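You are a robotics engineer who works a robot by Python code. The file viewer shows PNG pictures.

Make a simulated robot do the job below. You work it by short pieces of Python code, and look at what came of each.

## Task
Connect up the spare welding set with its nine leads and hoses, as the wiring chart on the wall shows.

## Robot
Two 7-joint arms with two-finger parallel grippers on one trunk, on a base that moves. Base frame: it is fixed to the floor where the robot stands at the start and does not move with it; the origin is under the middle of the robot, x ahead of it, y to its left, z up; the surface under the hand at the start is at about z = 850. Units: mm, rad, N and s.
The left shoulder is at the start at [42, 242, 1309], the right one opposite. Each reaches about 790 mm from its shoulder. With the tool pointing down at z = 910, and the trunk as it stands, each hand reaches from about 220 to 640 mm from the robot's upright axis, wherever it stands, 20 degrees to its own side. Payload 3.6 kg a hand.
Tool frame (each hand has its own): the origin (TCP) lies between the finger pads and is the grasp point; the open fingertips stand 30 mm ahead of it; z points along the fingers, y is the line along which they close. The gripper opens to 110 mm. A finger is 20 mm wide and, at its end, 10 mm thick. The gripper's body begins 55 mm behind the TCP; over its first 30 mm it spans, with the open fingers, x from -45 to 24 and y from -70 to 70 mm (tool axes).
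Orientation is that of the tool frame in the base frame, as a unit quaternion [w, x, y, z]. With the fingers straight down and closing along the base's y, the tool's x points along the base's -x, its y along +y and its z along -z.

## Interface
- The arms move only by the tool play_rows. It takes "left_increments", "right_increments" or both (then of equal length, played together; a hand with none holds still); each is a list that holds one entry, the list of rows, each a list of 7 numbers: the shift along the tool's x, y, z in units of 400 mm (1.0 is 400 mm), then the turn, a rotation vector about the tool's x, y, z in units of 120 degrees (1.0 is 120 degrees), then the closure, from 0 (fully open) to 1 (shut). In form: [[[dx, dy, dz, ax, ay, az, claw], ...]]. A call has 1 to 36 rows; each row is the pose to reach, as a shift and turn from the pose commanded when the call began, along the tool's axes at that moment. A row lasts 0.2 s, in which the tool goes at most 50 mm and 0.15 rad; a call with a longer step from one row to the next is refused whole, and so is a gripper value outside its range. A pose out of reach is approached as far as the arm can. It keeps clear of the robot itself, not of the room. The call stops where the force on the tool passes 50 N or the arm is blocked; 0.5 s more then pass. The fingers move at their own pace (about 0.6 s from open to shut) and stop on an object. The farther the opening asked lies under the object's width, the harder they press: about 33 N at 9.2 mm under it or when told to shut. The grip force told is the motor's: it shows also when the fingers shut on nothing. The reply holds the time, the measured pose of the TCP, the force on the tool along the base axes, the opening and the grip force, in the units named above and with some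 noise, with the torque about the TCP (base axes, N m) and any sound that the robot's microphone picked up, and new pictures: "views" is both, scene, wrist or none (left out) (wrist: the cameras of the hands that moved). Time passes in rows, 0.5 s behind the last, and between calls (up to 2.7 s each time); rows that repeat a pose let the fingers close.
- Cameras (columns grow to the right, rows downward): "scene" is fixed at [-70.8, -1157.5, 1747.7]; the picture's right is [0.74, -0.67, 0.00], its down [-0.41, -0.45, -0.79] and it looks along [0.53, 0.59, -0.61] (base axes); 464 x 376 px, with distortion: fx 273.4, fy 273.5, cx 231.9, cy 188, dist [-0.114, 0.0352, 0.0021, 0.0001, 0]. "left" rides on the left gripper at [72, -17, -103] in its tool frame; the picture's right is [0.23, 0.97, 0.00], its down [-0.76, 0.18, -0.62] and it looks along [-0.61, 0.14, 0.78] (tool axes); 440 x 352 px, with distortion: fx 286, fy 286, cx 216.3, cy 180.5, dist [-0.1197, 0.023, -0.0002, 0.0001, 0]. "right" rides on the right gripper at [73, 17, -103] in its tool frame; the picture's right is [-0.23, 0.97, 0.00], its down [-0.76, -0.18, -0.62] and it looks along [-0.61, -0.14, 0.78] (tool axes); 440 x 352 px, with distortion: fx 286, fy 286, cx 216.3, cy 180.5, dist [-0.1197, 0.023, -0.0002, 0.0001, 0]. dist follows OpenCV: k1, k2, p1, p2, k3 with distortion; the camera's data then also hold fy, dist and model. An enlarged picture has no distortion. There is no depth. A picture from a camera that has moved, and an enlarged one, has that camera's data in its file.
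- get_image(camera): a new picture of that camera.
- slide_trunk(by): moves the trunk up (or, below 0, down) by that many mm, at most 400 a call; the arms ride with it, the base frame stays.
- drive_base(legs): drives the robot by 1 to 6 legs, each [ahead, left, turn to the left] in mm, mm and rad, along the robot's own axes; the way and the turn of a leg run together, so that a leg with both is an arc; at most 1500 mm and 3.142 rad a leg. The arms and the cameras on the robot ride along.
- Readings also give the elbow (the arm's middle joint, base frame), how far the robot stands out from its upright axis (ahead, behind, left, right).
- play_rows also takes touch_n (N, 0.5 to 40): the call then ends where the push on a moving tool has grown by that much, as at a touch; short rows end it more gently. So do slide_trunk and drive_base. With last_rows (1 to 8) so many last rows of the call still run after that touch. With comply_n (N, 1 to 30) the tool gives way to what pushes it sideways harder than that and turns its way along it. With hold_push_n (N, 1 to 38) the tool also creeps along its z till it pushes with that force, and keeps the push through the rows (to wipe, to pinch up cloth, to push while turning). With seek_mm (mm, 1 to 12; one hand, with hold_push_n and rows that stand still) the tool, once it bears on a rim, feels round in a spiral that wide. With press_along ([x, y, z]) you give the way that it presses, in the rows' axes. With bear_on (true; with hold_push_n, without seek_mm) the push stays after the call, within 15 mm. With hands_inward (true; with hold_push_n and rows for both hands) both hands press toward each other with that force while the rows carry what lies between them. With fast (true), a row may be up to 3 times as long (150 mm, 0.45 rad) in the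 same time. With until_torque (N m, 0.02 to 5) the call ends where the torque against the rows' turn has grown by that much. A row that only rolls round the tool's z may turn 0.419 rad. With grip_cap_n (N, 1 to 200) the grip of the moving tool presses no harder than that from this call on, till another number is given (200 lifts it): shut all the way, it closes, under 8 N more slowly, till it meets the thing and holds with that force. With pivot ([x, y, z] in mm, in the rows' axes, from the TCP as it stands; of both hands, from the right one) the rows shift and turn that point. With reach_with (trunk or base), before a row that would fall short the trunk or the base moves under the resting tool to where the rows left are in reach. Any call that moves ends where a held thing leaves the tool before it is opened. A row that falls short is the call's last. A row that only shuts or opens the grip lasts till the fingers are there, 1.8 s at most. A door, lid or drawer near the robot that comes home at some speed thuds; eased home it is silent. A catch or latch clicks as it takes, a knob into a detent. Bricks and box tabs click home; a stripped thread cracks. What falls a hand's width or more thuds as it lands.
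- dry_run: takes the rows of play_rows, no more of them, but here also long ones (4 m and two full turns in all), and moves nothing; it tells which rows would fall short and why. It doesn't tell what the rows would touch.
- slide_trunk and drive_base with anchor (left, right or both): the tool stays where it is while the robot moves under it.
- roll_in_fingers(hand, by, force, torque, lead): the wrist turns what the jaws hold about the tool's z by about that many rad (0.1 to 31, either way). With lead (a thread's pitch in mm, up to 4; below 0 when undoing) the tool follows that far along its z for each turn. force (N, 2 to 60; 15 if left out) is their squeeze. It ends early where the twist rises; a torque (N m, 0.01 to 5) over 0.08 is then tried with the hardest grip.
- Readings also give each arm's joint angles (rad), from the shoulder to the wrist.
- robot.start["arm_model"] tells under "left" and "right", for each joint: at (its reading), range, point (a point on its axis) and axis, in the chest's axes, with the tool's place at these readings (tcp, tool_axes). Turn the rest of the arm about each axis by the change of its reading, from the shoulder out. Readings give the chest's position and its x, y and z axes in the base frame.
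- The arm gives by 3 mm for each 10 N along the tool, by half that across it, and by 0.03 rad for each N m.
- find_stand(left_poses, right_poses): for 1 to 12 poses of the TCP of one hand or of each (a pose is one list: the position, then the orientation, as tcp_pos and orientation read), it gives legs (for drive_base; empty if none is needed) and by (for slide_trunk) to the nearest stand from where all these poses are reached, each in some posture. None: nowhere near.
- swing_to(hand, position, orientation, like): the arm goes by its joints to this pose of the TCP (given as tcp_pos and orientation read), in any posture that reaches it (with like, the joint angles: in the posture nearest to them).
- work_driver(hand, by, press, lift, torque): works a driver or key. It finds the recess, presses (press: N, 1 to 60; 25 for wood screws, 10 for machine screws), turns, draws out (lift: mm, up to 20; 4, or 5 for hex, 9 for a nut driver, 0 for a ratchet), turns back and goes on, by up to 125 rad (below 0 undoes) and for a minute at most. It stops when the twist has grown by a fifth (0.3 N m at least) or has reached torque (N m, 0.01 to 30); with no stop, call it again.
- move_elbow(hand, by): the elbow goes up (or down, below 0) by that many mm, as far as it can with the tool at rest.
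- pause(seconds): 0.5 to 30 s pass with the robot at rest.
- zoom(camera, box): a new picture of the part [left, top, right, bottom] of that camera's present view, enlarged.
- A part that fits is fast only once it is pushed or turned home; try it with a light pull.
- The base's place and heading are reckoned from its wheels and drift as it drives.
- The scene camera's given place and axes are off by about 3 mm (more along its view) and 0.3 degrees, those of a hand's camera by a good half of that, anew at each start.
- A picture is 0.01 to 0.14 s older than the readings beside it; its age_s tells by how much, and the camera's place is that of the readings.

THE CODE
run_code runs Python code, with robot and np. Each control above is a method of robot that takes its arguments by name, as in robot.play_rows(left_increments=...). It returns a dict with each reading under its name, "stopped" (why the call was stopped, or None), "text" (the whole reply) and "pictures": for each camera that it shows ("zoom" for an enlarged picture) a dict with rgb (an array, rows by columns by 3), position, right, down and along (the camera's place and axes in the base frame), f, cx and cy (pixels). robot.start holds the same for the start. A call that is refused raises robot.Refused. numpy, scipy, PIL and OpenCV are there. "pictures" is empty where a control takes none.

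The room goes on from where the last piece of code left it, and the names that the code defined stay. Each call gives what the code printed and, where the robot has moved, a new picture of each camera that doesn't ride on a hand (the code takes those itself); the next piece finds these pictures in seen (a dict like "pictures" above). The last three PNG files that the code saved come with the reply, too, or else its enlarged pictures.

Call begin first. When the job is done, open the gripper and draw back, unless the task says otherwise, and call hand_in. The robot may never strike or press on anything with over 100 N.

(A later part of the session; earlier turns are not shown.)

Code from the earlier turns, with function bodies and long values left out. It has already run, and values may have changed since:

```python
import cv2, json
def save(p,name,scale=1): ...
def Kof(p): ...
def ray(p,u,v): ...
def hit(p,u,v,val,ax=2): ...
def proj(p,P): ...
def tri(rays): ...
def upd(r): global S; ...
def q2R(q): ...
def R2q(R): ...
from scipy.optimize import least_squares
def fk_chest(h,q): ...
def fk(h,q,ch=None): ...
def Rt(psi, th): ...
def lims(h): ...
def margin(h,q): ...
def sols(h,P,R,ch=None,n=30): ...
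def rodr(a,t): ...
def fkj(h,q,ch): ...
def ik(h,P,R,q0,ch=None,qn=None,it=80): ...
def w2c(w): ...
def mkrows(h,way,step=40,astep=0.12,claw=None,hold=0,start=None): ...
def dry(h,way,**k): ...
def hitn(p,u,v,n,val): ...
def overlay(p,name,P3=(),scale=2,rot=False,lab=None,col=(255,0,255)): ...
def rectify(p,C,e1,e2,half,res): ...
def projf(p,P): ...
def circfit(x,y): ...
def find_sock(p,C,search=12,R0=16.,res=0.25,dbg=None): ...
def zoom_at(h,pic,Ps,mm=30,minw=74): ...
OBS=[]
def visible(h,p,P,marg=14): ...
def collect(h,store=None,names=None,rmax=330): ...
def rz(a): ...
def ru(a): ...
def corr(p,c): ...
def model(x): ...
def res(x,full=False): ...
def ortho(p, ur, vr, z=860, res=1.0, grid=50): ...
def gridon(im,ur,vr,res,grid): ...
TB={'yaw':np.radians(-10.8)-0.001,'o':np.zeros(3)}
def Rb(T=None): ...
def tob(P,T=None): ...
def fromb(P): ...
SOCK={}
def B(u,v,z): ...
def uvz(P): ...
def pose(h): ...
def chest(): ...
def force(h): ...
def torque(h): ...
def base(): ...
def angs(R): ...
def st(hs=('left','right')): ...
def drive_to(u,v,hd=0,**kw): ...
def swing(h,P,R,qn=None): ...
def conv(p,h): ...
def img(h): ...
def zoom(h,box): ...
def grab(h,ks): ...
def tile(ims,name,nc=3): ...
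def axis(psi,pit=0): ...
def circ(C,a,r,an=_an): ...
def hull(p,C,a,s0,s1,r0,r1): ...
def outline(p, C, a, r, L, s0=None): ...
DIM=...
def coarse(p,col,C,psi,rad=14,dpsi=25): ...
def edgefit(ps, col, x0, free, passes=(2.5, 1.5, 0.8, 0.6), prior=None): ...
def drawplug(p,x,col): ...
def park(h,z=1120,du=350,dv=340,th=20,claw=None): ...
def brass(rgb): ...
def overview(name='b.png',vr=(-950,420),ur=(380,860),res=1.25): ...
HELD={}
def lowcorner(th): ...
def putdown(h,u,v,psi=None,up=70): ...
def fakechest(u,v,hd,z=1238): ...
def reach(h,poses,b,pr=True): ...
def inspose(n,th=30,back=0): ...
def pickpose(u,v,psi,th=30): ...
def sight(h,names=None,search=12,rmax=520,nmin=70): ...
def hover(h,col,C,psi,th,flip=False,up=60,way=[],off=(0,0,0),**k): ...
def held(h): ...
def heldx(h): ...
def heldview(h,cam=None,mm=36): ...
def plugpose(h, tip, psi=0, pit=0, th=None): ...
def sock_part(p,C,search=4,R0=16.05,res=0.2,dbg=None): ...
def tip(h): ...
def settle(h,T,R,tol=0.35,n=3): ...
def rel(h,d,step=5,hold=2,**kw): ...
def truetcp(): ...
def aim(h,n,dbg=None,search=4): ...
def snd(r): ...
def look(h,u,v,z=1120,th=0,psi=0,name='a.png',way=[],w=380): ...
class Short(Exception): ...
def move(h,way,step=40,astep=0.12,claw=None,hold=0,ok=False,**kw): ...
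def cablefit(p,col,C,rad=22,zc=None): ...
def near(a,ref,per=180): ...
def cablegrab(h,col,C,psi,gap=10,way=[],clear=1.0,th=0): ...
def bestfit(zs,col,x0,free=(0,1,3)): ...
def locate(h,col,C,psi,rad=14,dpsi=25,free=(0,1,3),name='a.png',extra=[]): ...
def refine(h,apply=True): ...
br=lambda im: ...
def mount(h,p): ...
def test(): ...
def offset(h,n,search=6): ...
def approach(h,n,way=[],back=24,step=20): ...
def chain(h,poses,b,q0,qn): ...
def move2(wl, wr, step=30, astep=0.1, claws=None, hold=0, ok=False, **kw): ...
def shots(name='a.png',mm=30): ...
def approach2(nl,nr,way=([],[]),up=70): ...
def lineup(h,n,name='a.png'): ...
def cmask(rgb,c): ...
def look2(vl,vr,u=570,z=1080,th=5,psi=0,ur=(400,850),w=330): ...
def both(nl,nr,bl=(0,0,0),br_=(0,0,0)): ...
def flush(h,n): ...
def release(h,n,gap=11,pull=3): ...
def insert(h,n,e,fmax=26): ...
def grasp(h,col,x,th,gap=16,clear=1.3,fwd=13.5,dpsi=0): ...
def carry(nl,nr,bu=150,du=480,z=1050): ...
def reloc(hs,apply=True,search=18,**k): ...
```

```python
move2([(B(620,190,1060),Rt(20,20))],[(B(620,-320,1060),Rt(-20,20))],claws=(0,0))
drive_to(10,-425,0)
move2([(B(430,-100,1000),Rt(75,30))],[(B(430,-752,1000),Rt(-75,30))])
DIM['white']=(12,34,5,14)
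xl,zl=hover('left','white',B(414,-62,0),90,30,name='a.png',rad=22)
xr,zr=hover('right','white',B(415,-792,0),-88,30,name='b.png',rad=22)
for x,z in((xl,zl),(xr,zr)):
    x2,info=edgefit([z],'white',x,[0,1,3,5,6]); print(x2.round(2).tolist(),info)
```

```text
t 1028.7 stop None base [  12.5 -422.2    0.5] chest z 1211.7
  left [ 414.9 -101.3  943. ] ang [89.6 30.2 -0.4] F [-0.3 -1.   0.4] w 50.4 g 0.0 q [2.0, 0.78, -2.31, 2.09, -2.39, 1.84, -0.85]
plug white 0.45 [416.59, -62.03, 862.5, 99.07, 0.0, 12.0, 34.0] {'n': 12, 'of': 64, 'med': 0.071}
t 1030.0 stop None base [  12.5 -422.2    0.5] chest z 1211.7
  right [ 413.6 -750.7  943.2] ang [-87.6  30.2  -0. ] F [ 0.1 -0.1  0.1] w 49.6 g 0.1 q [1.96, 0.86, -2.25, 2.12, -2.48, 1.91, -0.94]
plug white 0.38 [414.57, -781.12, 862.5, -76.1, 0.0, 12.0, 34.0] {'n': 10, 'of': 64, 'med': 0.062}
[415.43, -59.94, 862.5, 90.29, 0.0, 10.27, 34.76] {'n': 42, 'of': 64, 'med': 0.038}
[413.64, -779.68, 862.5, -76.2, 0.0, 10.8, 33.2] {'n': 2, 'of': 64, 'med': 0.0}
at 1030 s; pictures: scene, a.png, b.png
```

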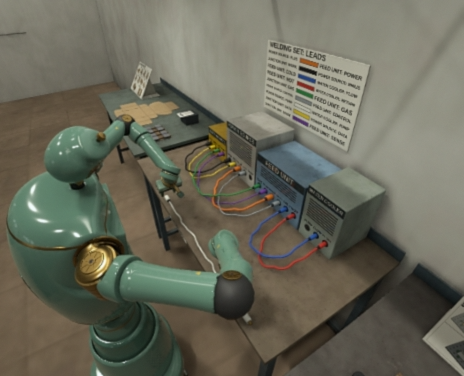

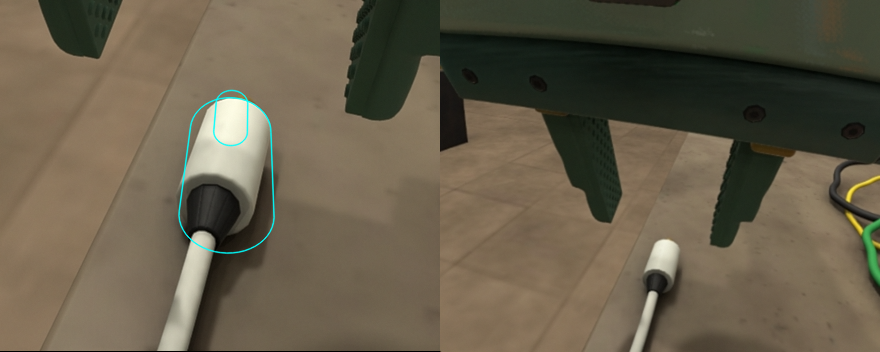

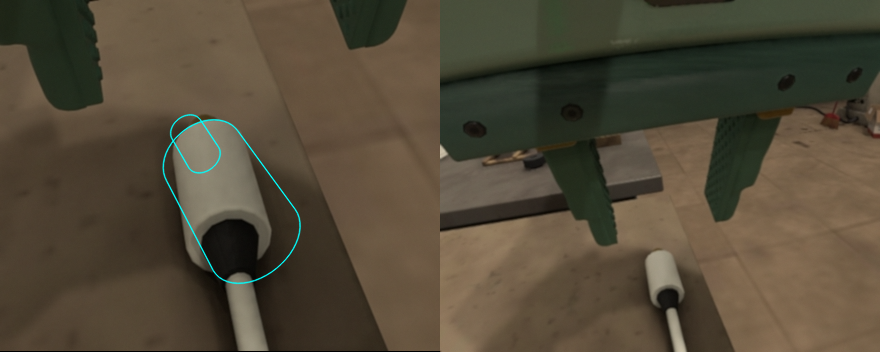

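```python
DIM['white']=(10.5,34,5,12)
_cm3=cmask
def cmask(rgb,c):
    if c=='white':
        hsv=cv2.cvtColor(cv2.GaussianBlur(rgb,(0,0),1.0),cv2.COLOR_RGB2HSV).astype(float); H,Sa,Va=hsv[...,0]*2,hsv[...,1]/255,hsv[...,2]
        return (((Sa<.2)&(Va>75))|((Sa<.29)&(Va>85)&(H>35)&(H<75))).astype(np.float32)
    return _cm3(rgb,c)
xl,zl=locate('left','white',B(415,-59,861),90,rad=10,dpsi=10,name='a.png')
xr,zr=locate('right','white',B(417,-784,861),-89,rad=10,dpsi=10,name='b.png')
```

```text
plug white 0.3 [415.29, -51.74, 861.0, 90.11, 0.0, 10.5, 34.0] {'n': 29, 'of': 64, 'med': 0.073}
plug white 0.65 [416.66, -785.02, 861.0, -89.71, 0.0, 10.5, 34.0] {'n': 52, 'of': 64, 'med': 0.092}
at 1030 s; pictures: a.png, b.png
```

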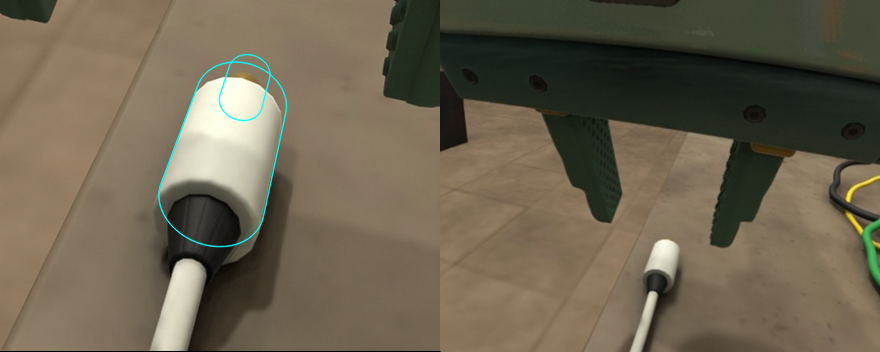

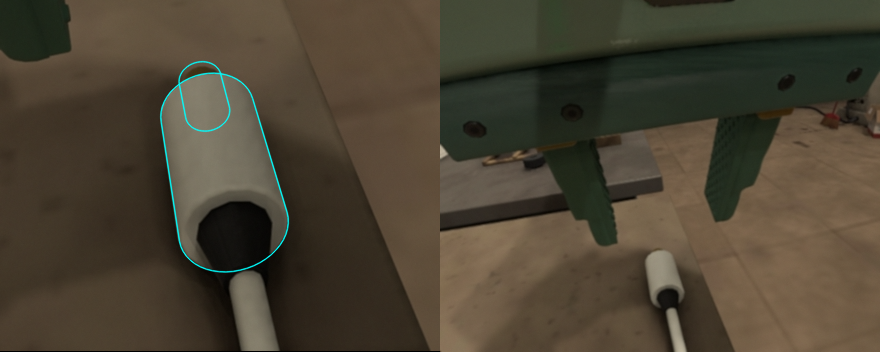

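```python
_cm4=cmask
def cmask(rgb,c):
    if c=='white' and WH[0]=='strict': return _cm3(rgb,c)
    return _cm4(rgb,c)
WH=['strict']
xl,zl=locate('left','white',B(415,-58,861),90,rad=10,dpsi=10,name='a.png')
```

```text
plug white 0.57 [415.28, -57.83, 861.0, 90.53, 0.0, 10.5, 34.0] {'n': 43, 'of': 64, 'med': 0.099}
at 1030 s; pictures: a.png
```

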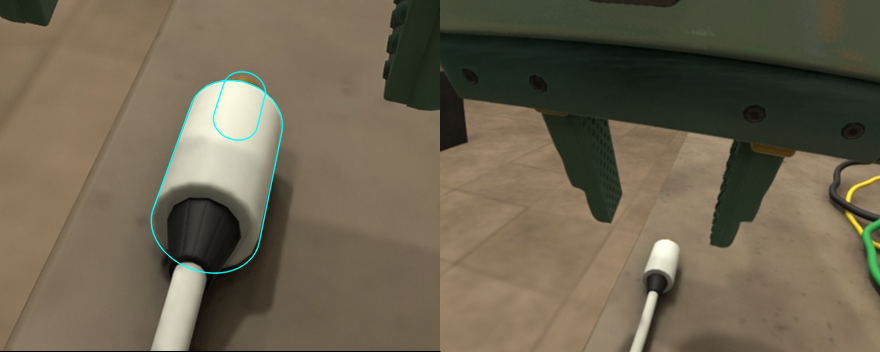

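```python
grasp('left','white',xl,30,gap=14,clear=1.2,fwd=13.5)
WH[0]='wide'; xr,z=locate('right','white',xr[:3],xr[3],rad=8,dpsi=10,name='b.png')
grasp('right','white',xr,30,gap=14,clear=1.2,fwd=13.5)
Pl,Pr=pose('left')[0],pose('right')[0]
move2([(Pl+[15,-1,20],None),(Pl+[40,-3,80],None)],[(Pr+[15,1,20],None),(Pr+[40,3,80],None)],step=8)
carry('P_PUMP','W_PUMP')
move2([(B(705,-188+42,1025),None)],[(B(705,-618-42,1025),None)],step=10,hold=3)
reloc(['left','right'],apply=False); shots()
```

```text
grasp at [415.3 -69.9 882.3] aim [415.4 -71.3 882.7] w 19.0 F [-1.   0.6  0.5] c [-0.4  0.  25. ]
plug white 0.7 [418.32, -783.43, 861.0, -89.86, 0.0, 10.5, 34.0] {'n': 54, 'of': 64, 'med': 0.058}
grasp at [ 418.4 -771.2  882.7] aim [ 418.3 -769.9  882.7] w 19.1 F [-0.2  0.3 -0.8] c [-0.2  0.  25.2]
every row is in reach
every row is in reach
t 1051.2 stop None base [ 148.7 -406.     0.6] chest z 1212.2
  left [ 697.6 -177.3 1030.8] ang [ 0.1 30.  -0.2] F [ 0.  -0.7 -0.2] w 19.0 g 33.3 q [2.15, 0.76, -2.2, 1.93, -2.21, 1.13, -2.15]
  right [ 699.9 -627.3 1030.3] ang [ 0.2 30.2  0.3] F [ 0.1 -0.3  0. ] w 19.1 g 32.9 q [2.09, 0.8, -2.13, 1.95, -2.26, 1.19, -2.18]
reloc [('P_PUMP', np.float64(15.82), 101), ('W_PUMP', np.float64(15.91), 120)] [1.68, 5.44, 0.34, 1.23] rms 0.97
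at 1053 s; pictures: scene, b.png, a.png
```

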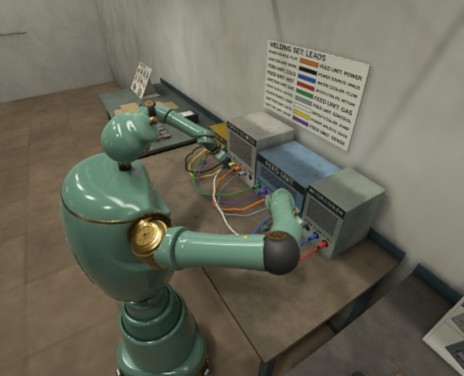

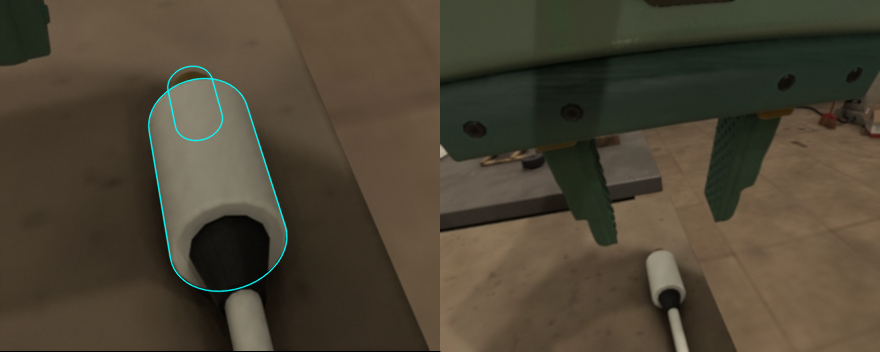

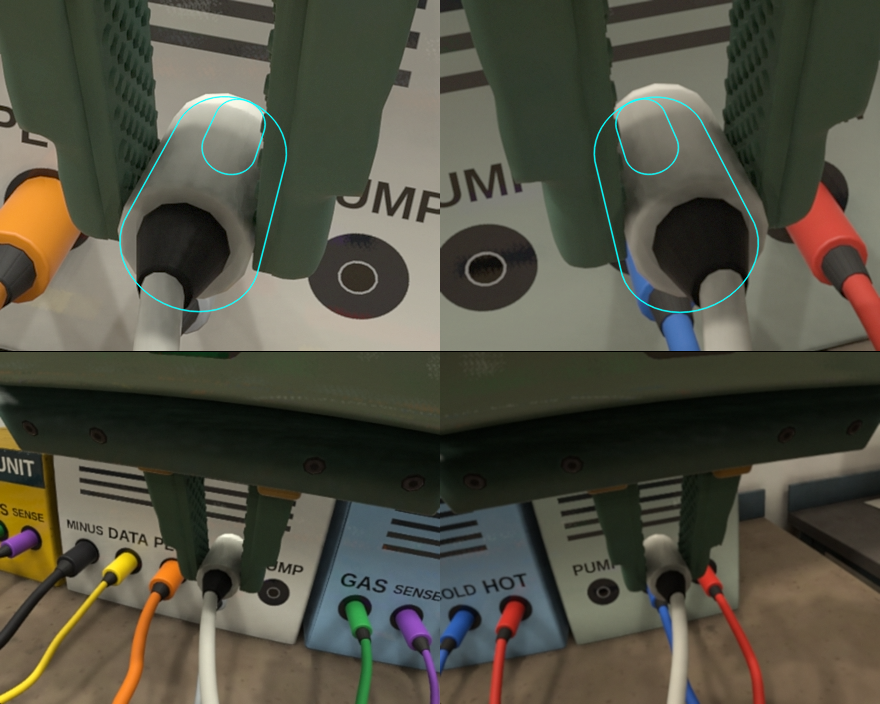

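```python
reloc(['left','right'])
approach2('P_PUMP','W_PUMP',up=80)
WH[0]='wide'
el=lineup('left','P_PUMP'); er=lineup('right','W_PUMP','b.png')
```

```text
reloc [('P_PUMP', np.float64(15.82), 101), ('W_PUMP', np.float64(15.91), 120)] [1.69, 5.44, 0.34, 1.2] rms 0.97
t 1056.1 stop None base [ 147.1 -410.6    0.5] chest z 1212.2
  left [ 765.6 -187.9  936.7] ang [ 0.2 29.9 -0.1] F [-0.7  0.4 -0.2] w 19.0 g 33.0 q [1.85, 0.58, -2.17, 1.54, -2.21, 0.92, -2.17]
  right [ 767.1 -617.7  938.6] ang [-0.  30.3 -0. ] F [ 0.5 -0.3 -0.3] w 19.1 g 33.0 q [1.82, 0.61, -2.1, 1.56, -2.28, 0.99, -2.18]
in-hand fit not used
in-hand [-1.02, 1.03] 12 socket [-0.05, -0.4] arc 128 => to go [26.89, -1.56, 0.39]
in-hand fit not used
in-hand [-1.15, 0.98] 13 socket [-0.9, -0.2] arc 136 => to go [18.78, -0.24, -0.06]
in-hand fit not used
in-hand [-0.02, 0.93] 12 socket [0.25, 1.3] arc 124 => to go [25.65, 0.59, -0.49]
in-hand fit not used
in-hand [-0.05, 0.79] 13 socket [0.55, -0.5] arc 126 => to go [20.49, 0.18, -0.59]
at 1059 s; pictures: scene, a.png, b.png
```

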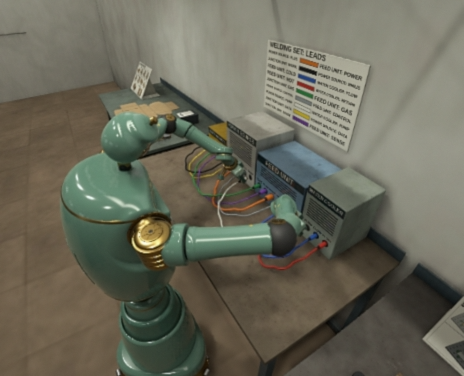

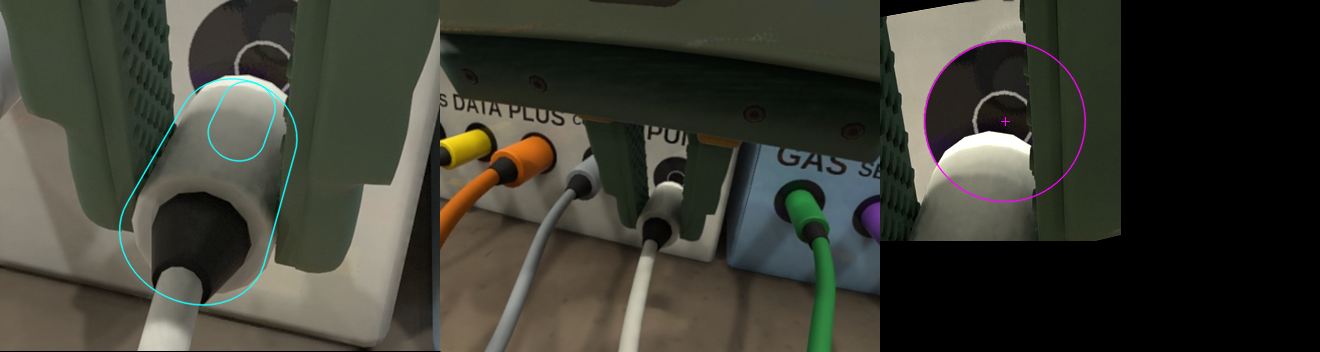

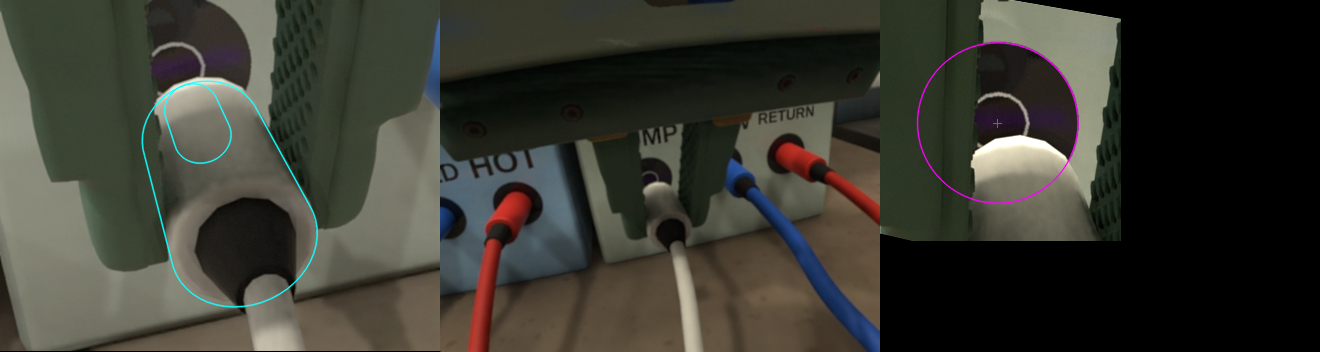

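```python
for h,d in(('left',[0,-1.0,0.8]),('right',[0,-0.1,0.7])): HELD[h]['c']=HELD[h]['c']+pose(h)[1].T@np.array(d)
both('P_PUMP','W_PUMP')
```

```text
in-hand fit not used
in-hand [-0.11, 0.22] 14 socket [-0.9, -0.3] arc 134 => to go [18.74, 0.7, -0.96]
  >> heard: snap
-3.1:-0 0.1:-2 1.1:-3 1.1:-5 4.4:-10 6.3:-13 8.6:-8 10.0:-13 10.1:-18 10.1:-19 10.7:-22 [-21.5   0.6   0.3]
seated ['heard: snap']
pull [ 3.8 -1.  -0.9] came back by 1.6
open [-0.4 -0.3  0. ] 32.4
t 1081.8 stop None base [ 147.1 -410.6    0.5] chest z 1212.0
  left [ 751.6 -188.   997.8] ang [ 0.  30.   0.1] F [ 0.3 -0.   0.3] w 32.4 g 0.0 q [2.0, 0.64, -2.16, 1.66, -2.15, 1.03, -2.24]
in-hand fit not used
in-hand [-0.52, -0.04] 12 socket [0.1, -0.45] arc 128 => to go [21.48, -0.82, -2.0]
  >> heard: snap
-0.3:-1 3.4:-0 2.7:-3 6.9:-3 6.7:-7 7.6:-10 10.6:-9 12.0:-12 12.1:-15 12.1:-16 12.1:-22 [-21.6   0.1   2.4]
seated ['heard: snap']
pull [3.  2.5 1.5] came back by -0.0
open [-0.4  0.3 -0.5] 32.2
t 1104.0 stop None base [ 147.1 -410.6    0.5] chest z 1212.0
  right [ 754.7 -618.2  997.5] ang [-0.  30.5  0. ] F [-0.2 -0.1 -0.3] w 32.2 g 0.1 q [1.96, 0.66, -2.09, 1.67, -2.22, 1.09, -2.24]
{'W_RETURN': 'red', 'F_HOT': 'red', 'W_FLOW': 'blue', 'F_COLD': 'blue', 'J_DATA': 'yellow', 'P_DATA': 'yellow', 'J_WORK': 'black', 'P_MINUS': 'black', 'J_SENSE': 'purple', 'F_SENSE': 'purple', 'P_PLUS': 'orange', 'F_POWER': 'orange', 'P_CONTROL': 'grey', 'F_CONTROL': 'grey', 'J_GAS': 'green', 'F_GAS': 'green', 'P_PUMP': 'white', 'W_PUMP': 'white'}
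at 1104 s; pictures: scene, b.png
```

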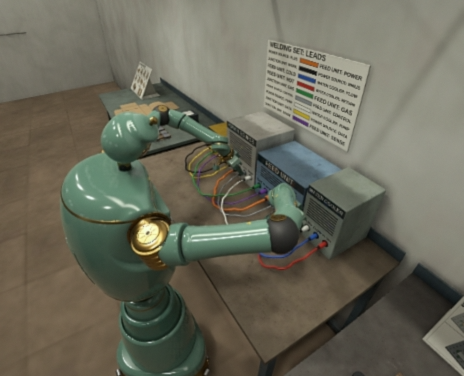

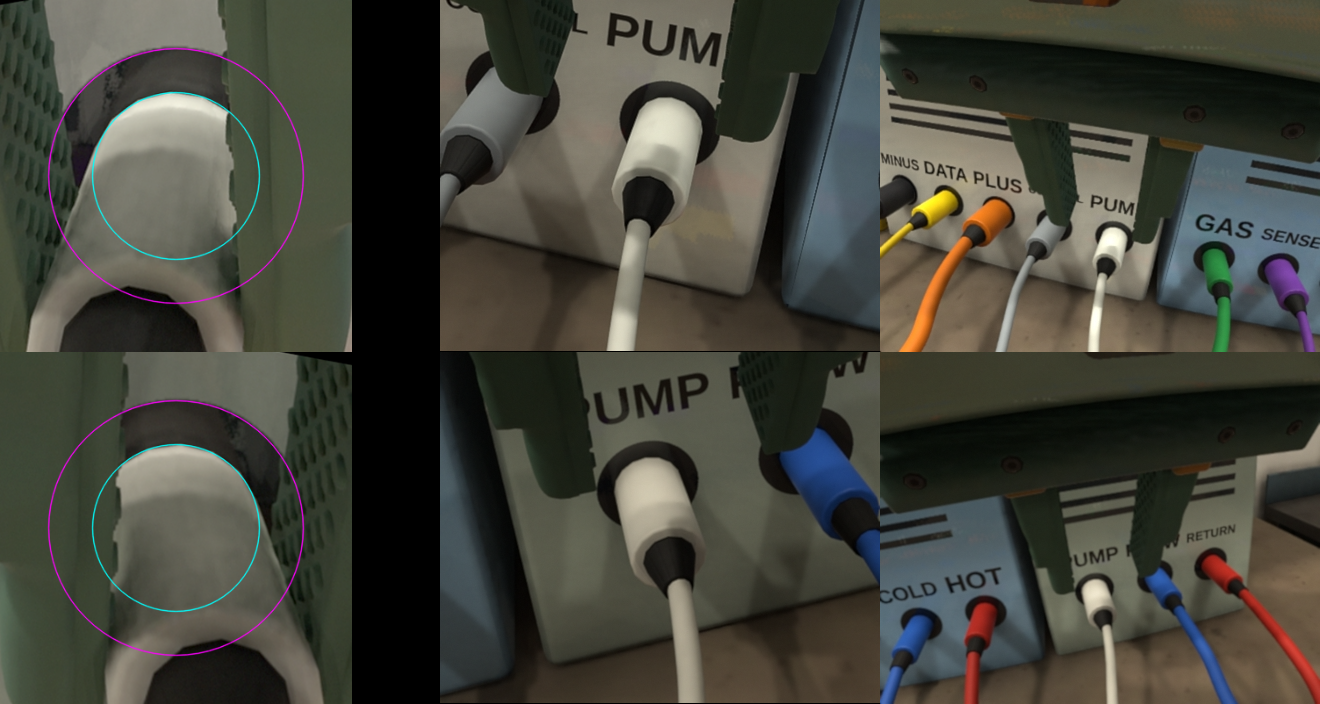

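```python
move2([(B(620,-120,1080),Rt(10,25))],[(B(620,-690,1080),Rt(-10,25))],claws=(0,0),hold=2)
drive_to(-60,-250,0); st()
save(zoom('scene',[195,125,275,205]),'a.png',2); save(zoom('scene',[245,175,340,262]),'b.png',2); save(zoom('scene',[170,35,390,300]),'c.png',2)
```

```text
t 1108.6 stop None base [ -57.  -247.8    0.8] chest z 1209.5
  left [ 413.6   42.9 1079.6] ang [10.  25.1  0. ] F [-0.1  0.6 -1.8] w 110.1 g 0.0 q [2.38, 1.02, -2.22, 2.17, -2.15, 1.43, -2.25]
  right [ 417.6 -527.7 1080.5] ang [-9.5 24.6  0.3] F [ 0.3 -0.5  0.4] w 110.4 g 0.0 q [2.37, 1.04, -2.2, 2.18, -2.16, 1.45, -2.25]
at 1109 s; pictures: scene, a.png, b.png, c.png
```

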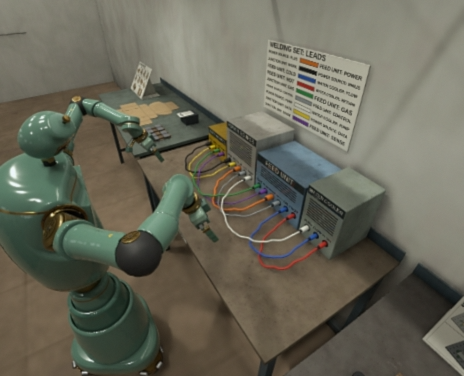

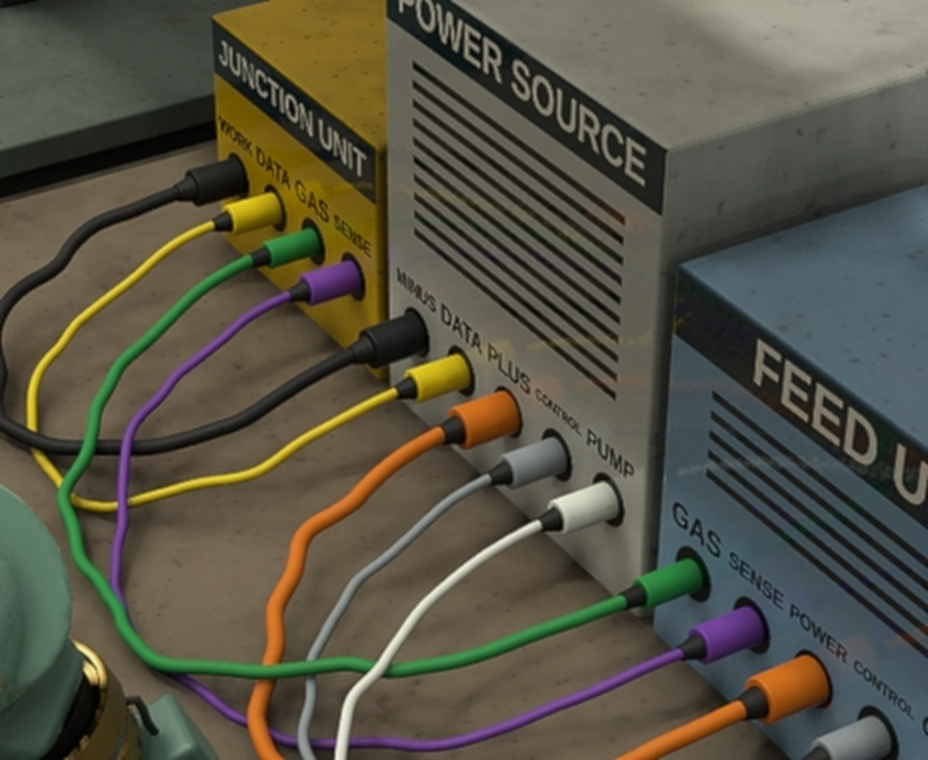

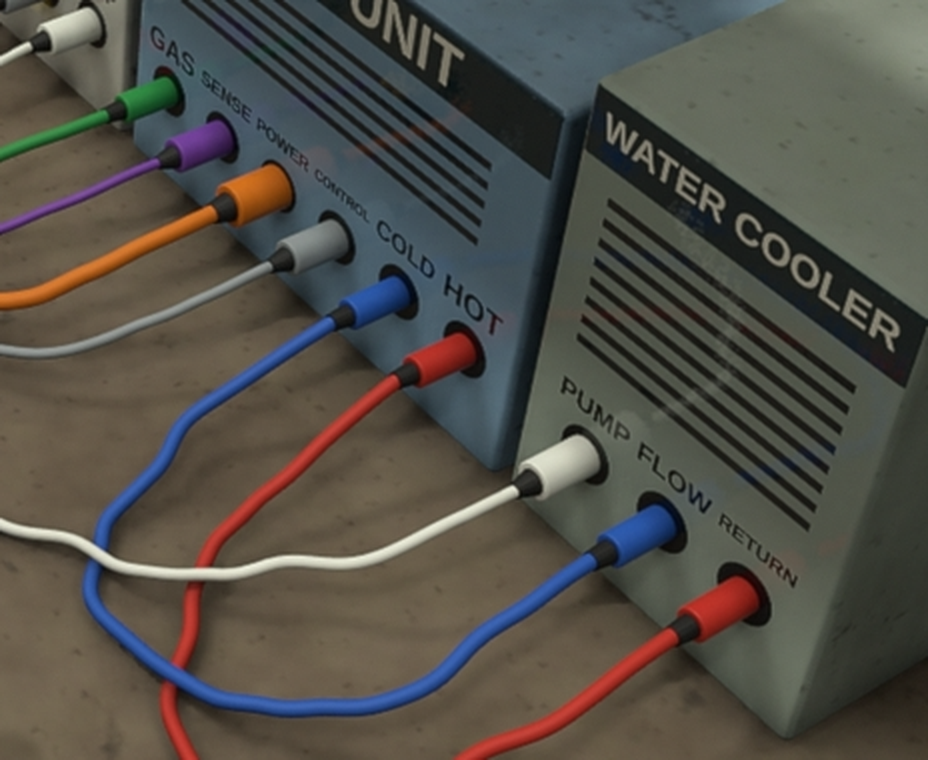

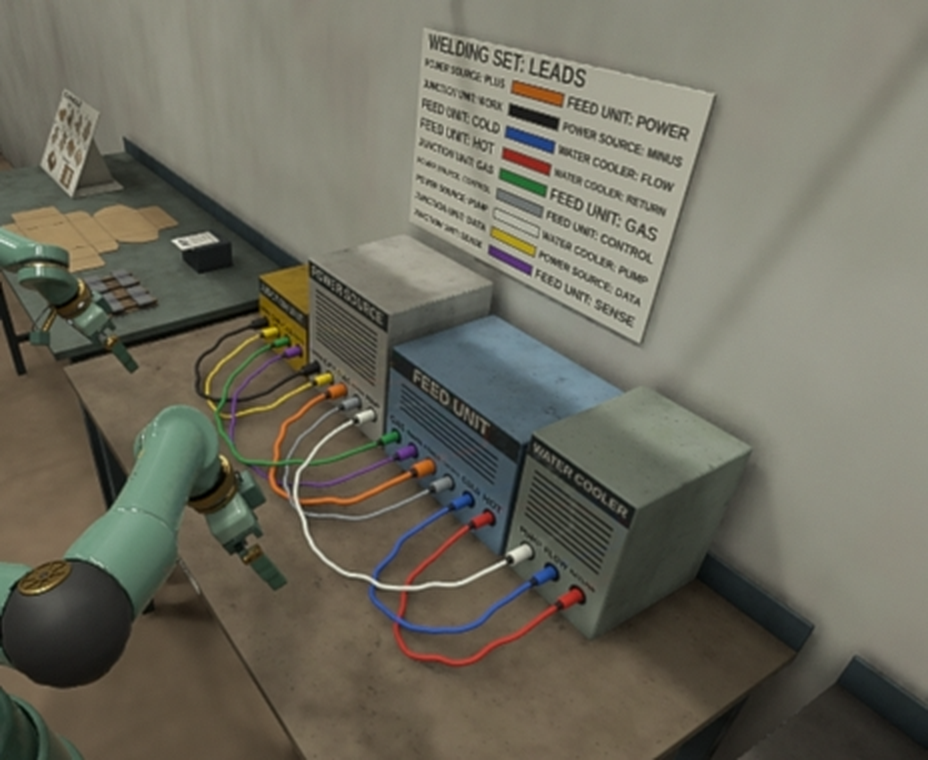

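Request:
hand_in()

```text
Handed in.
```

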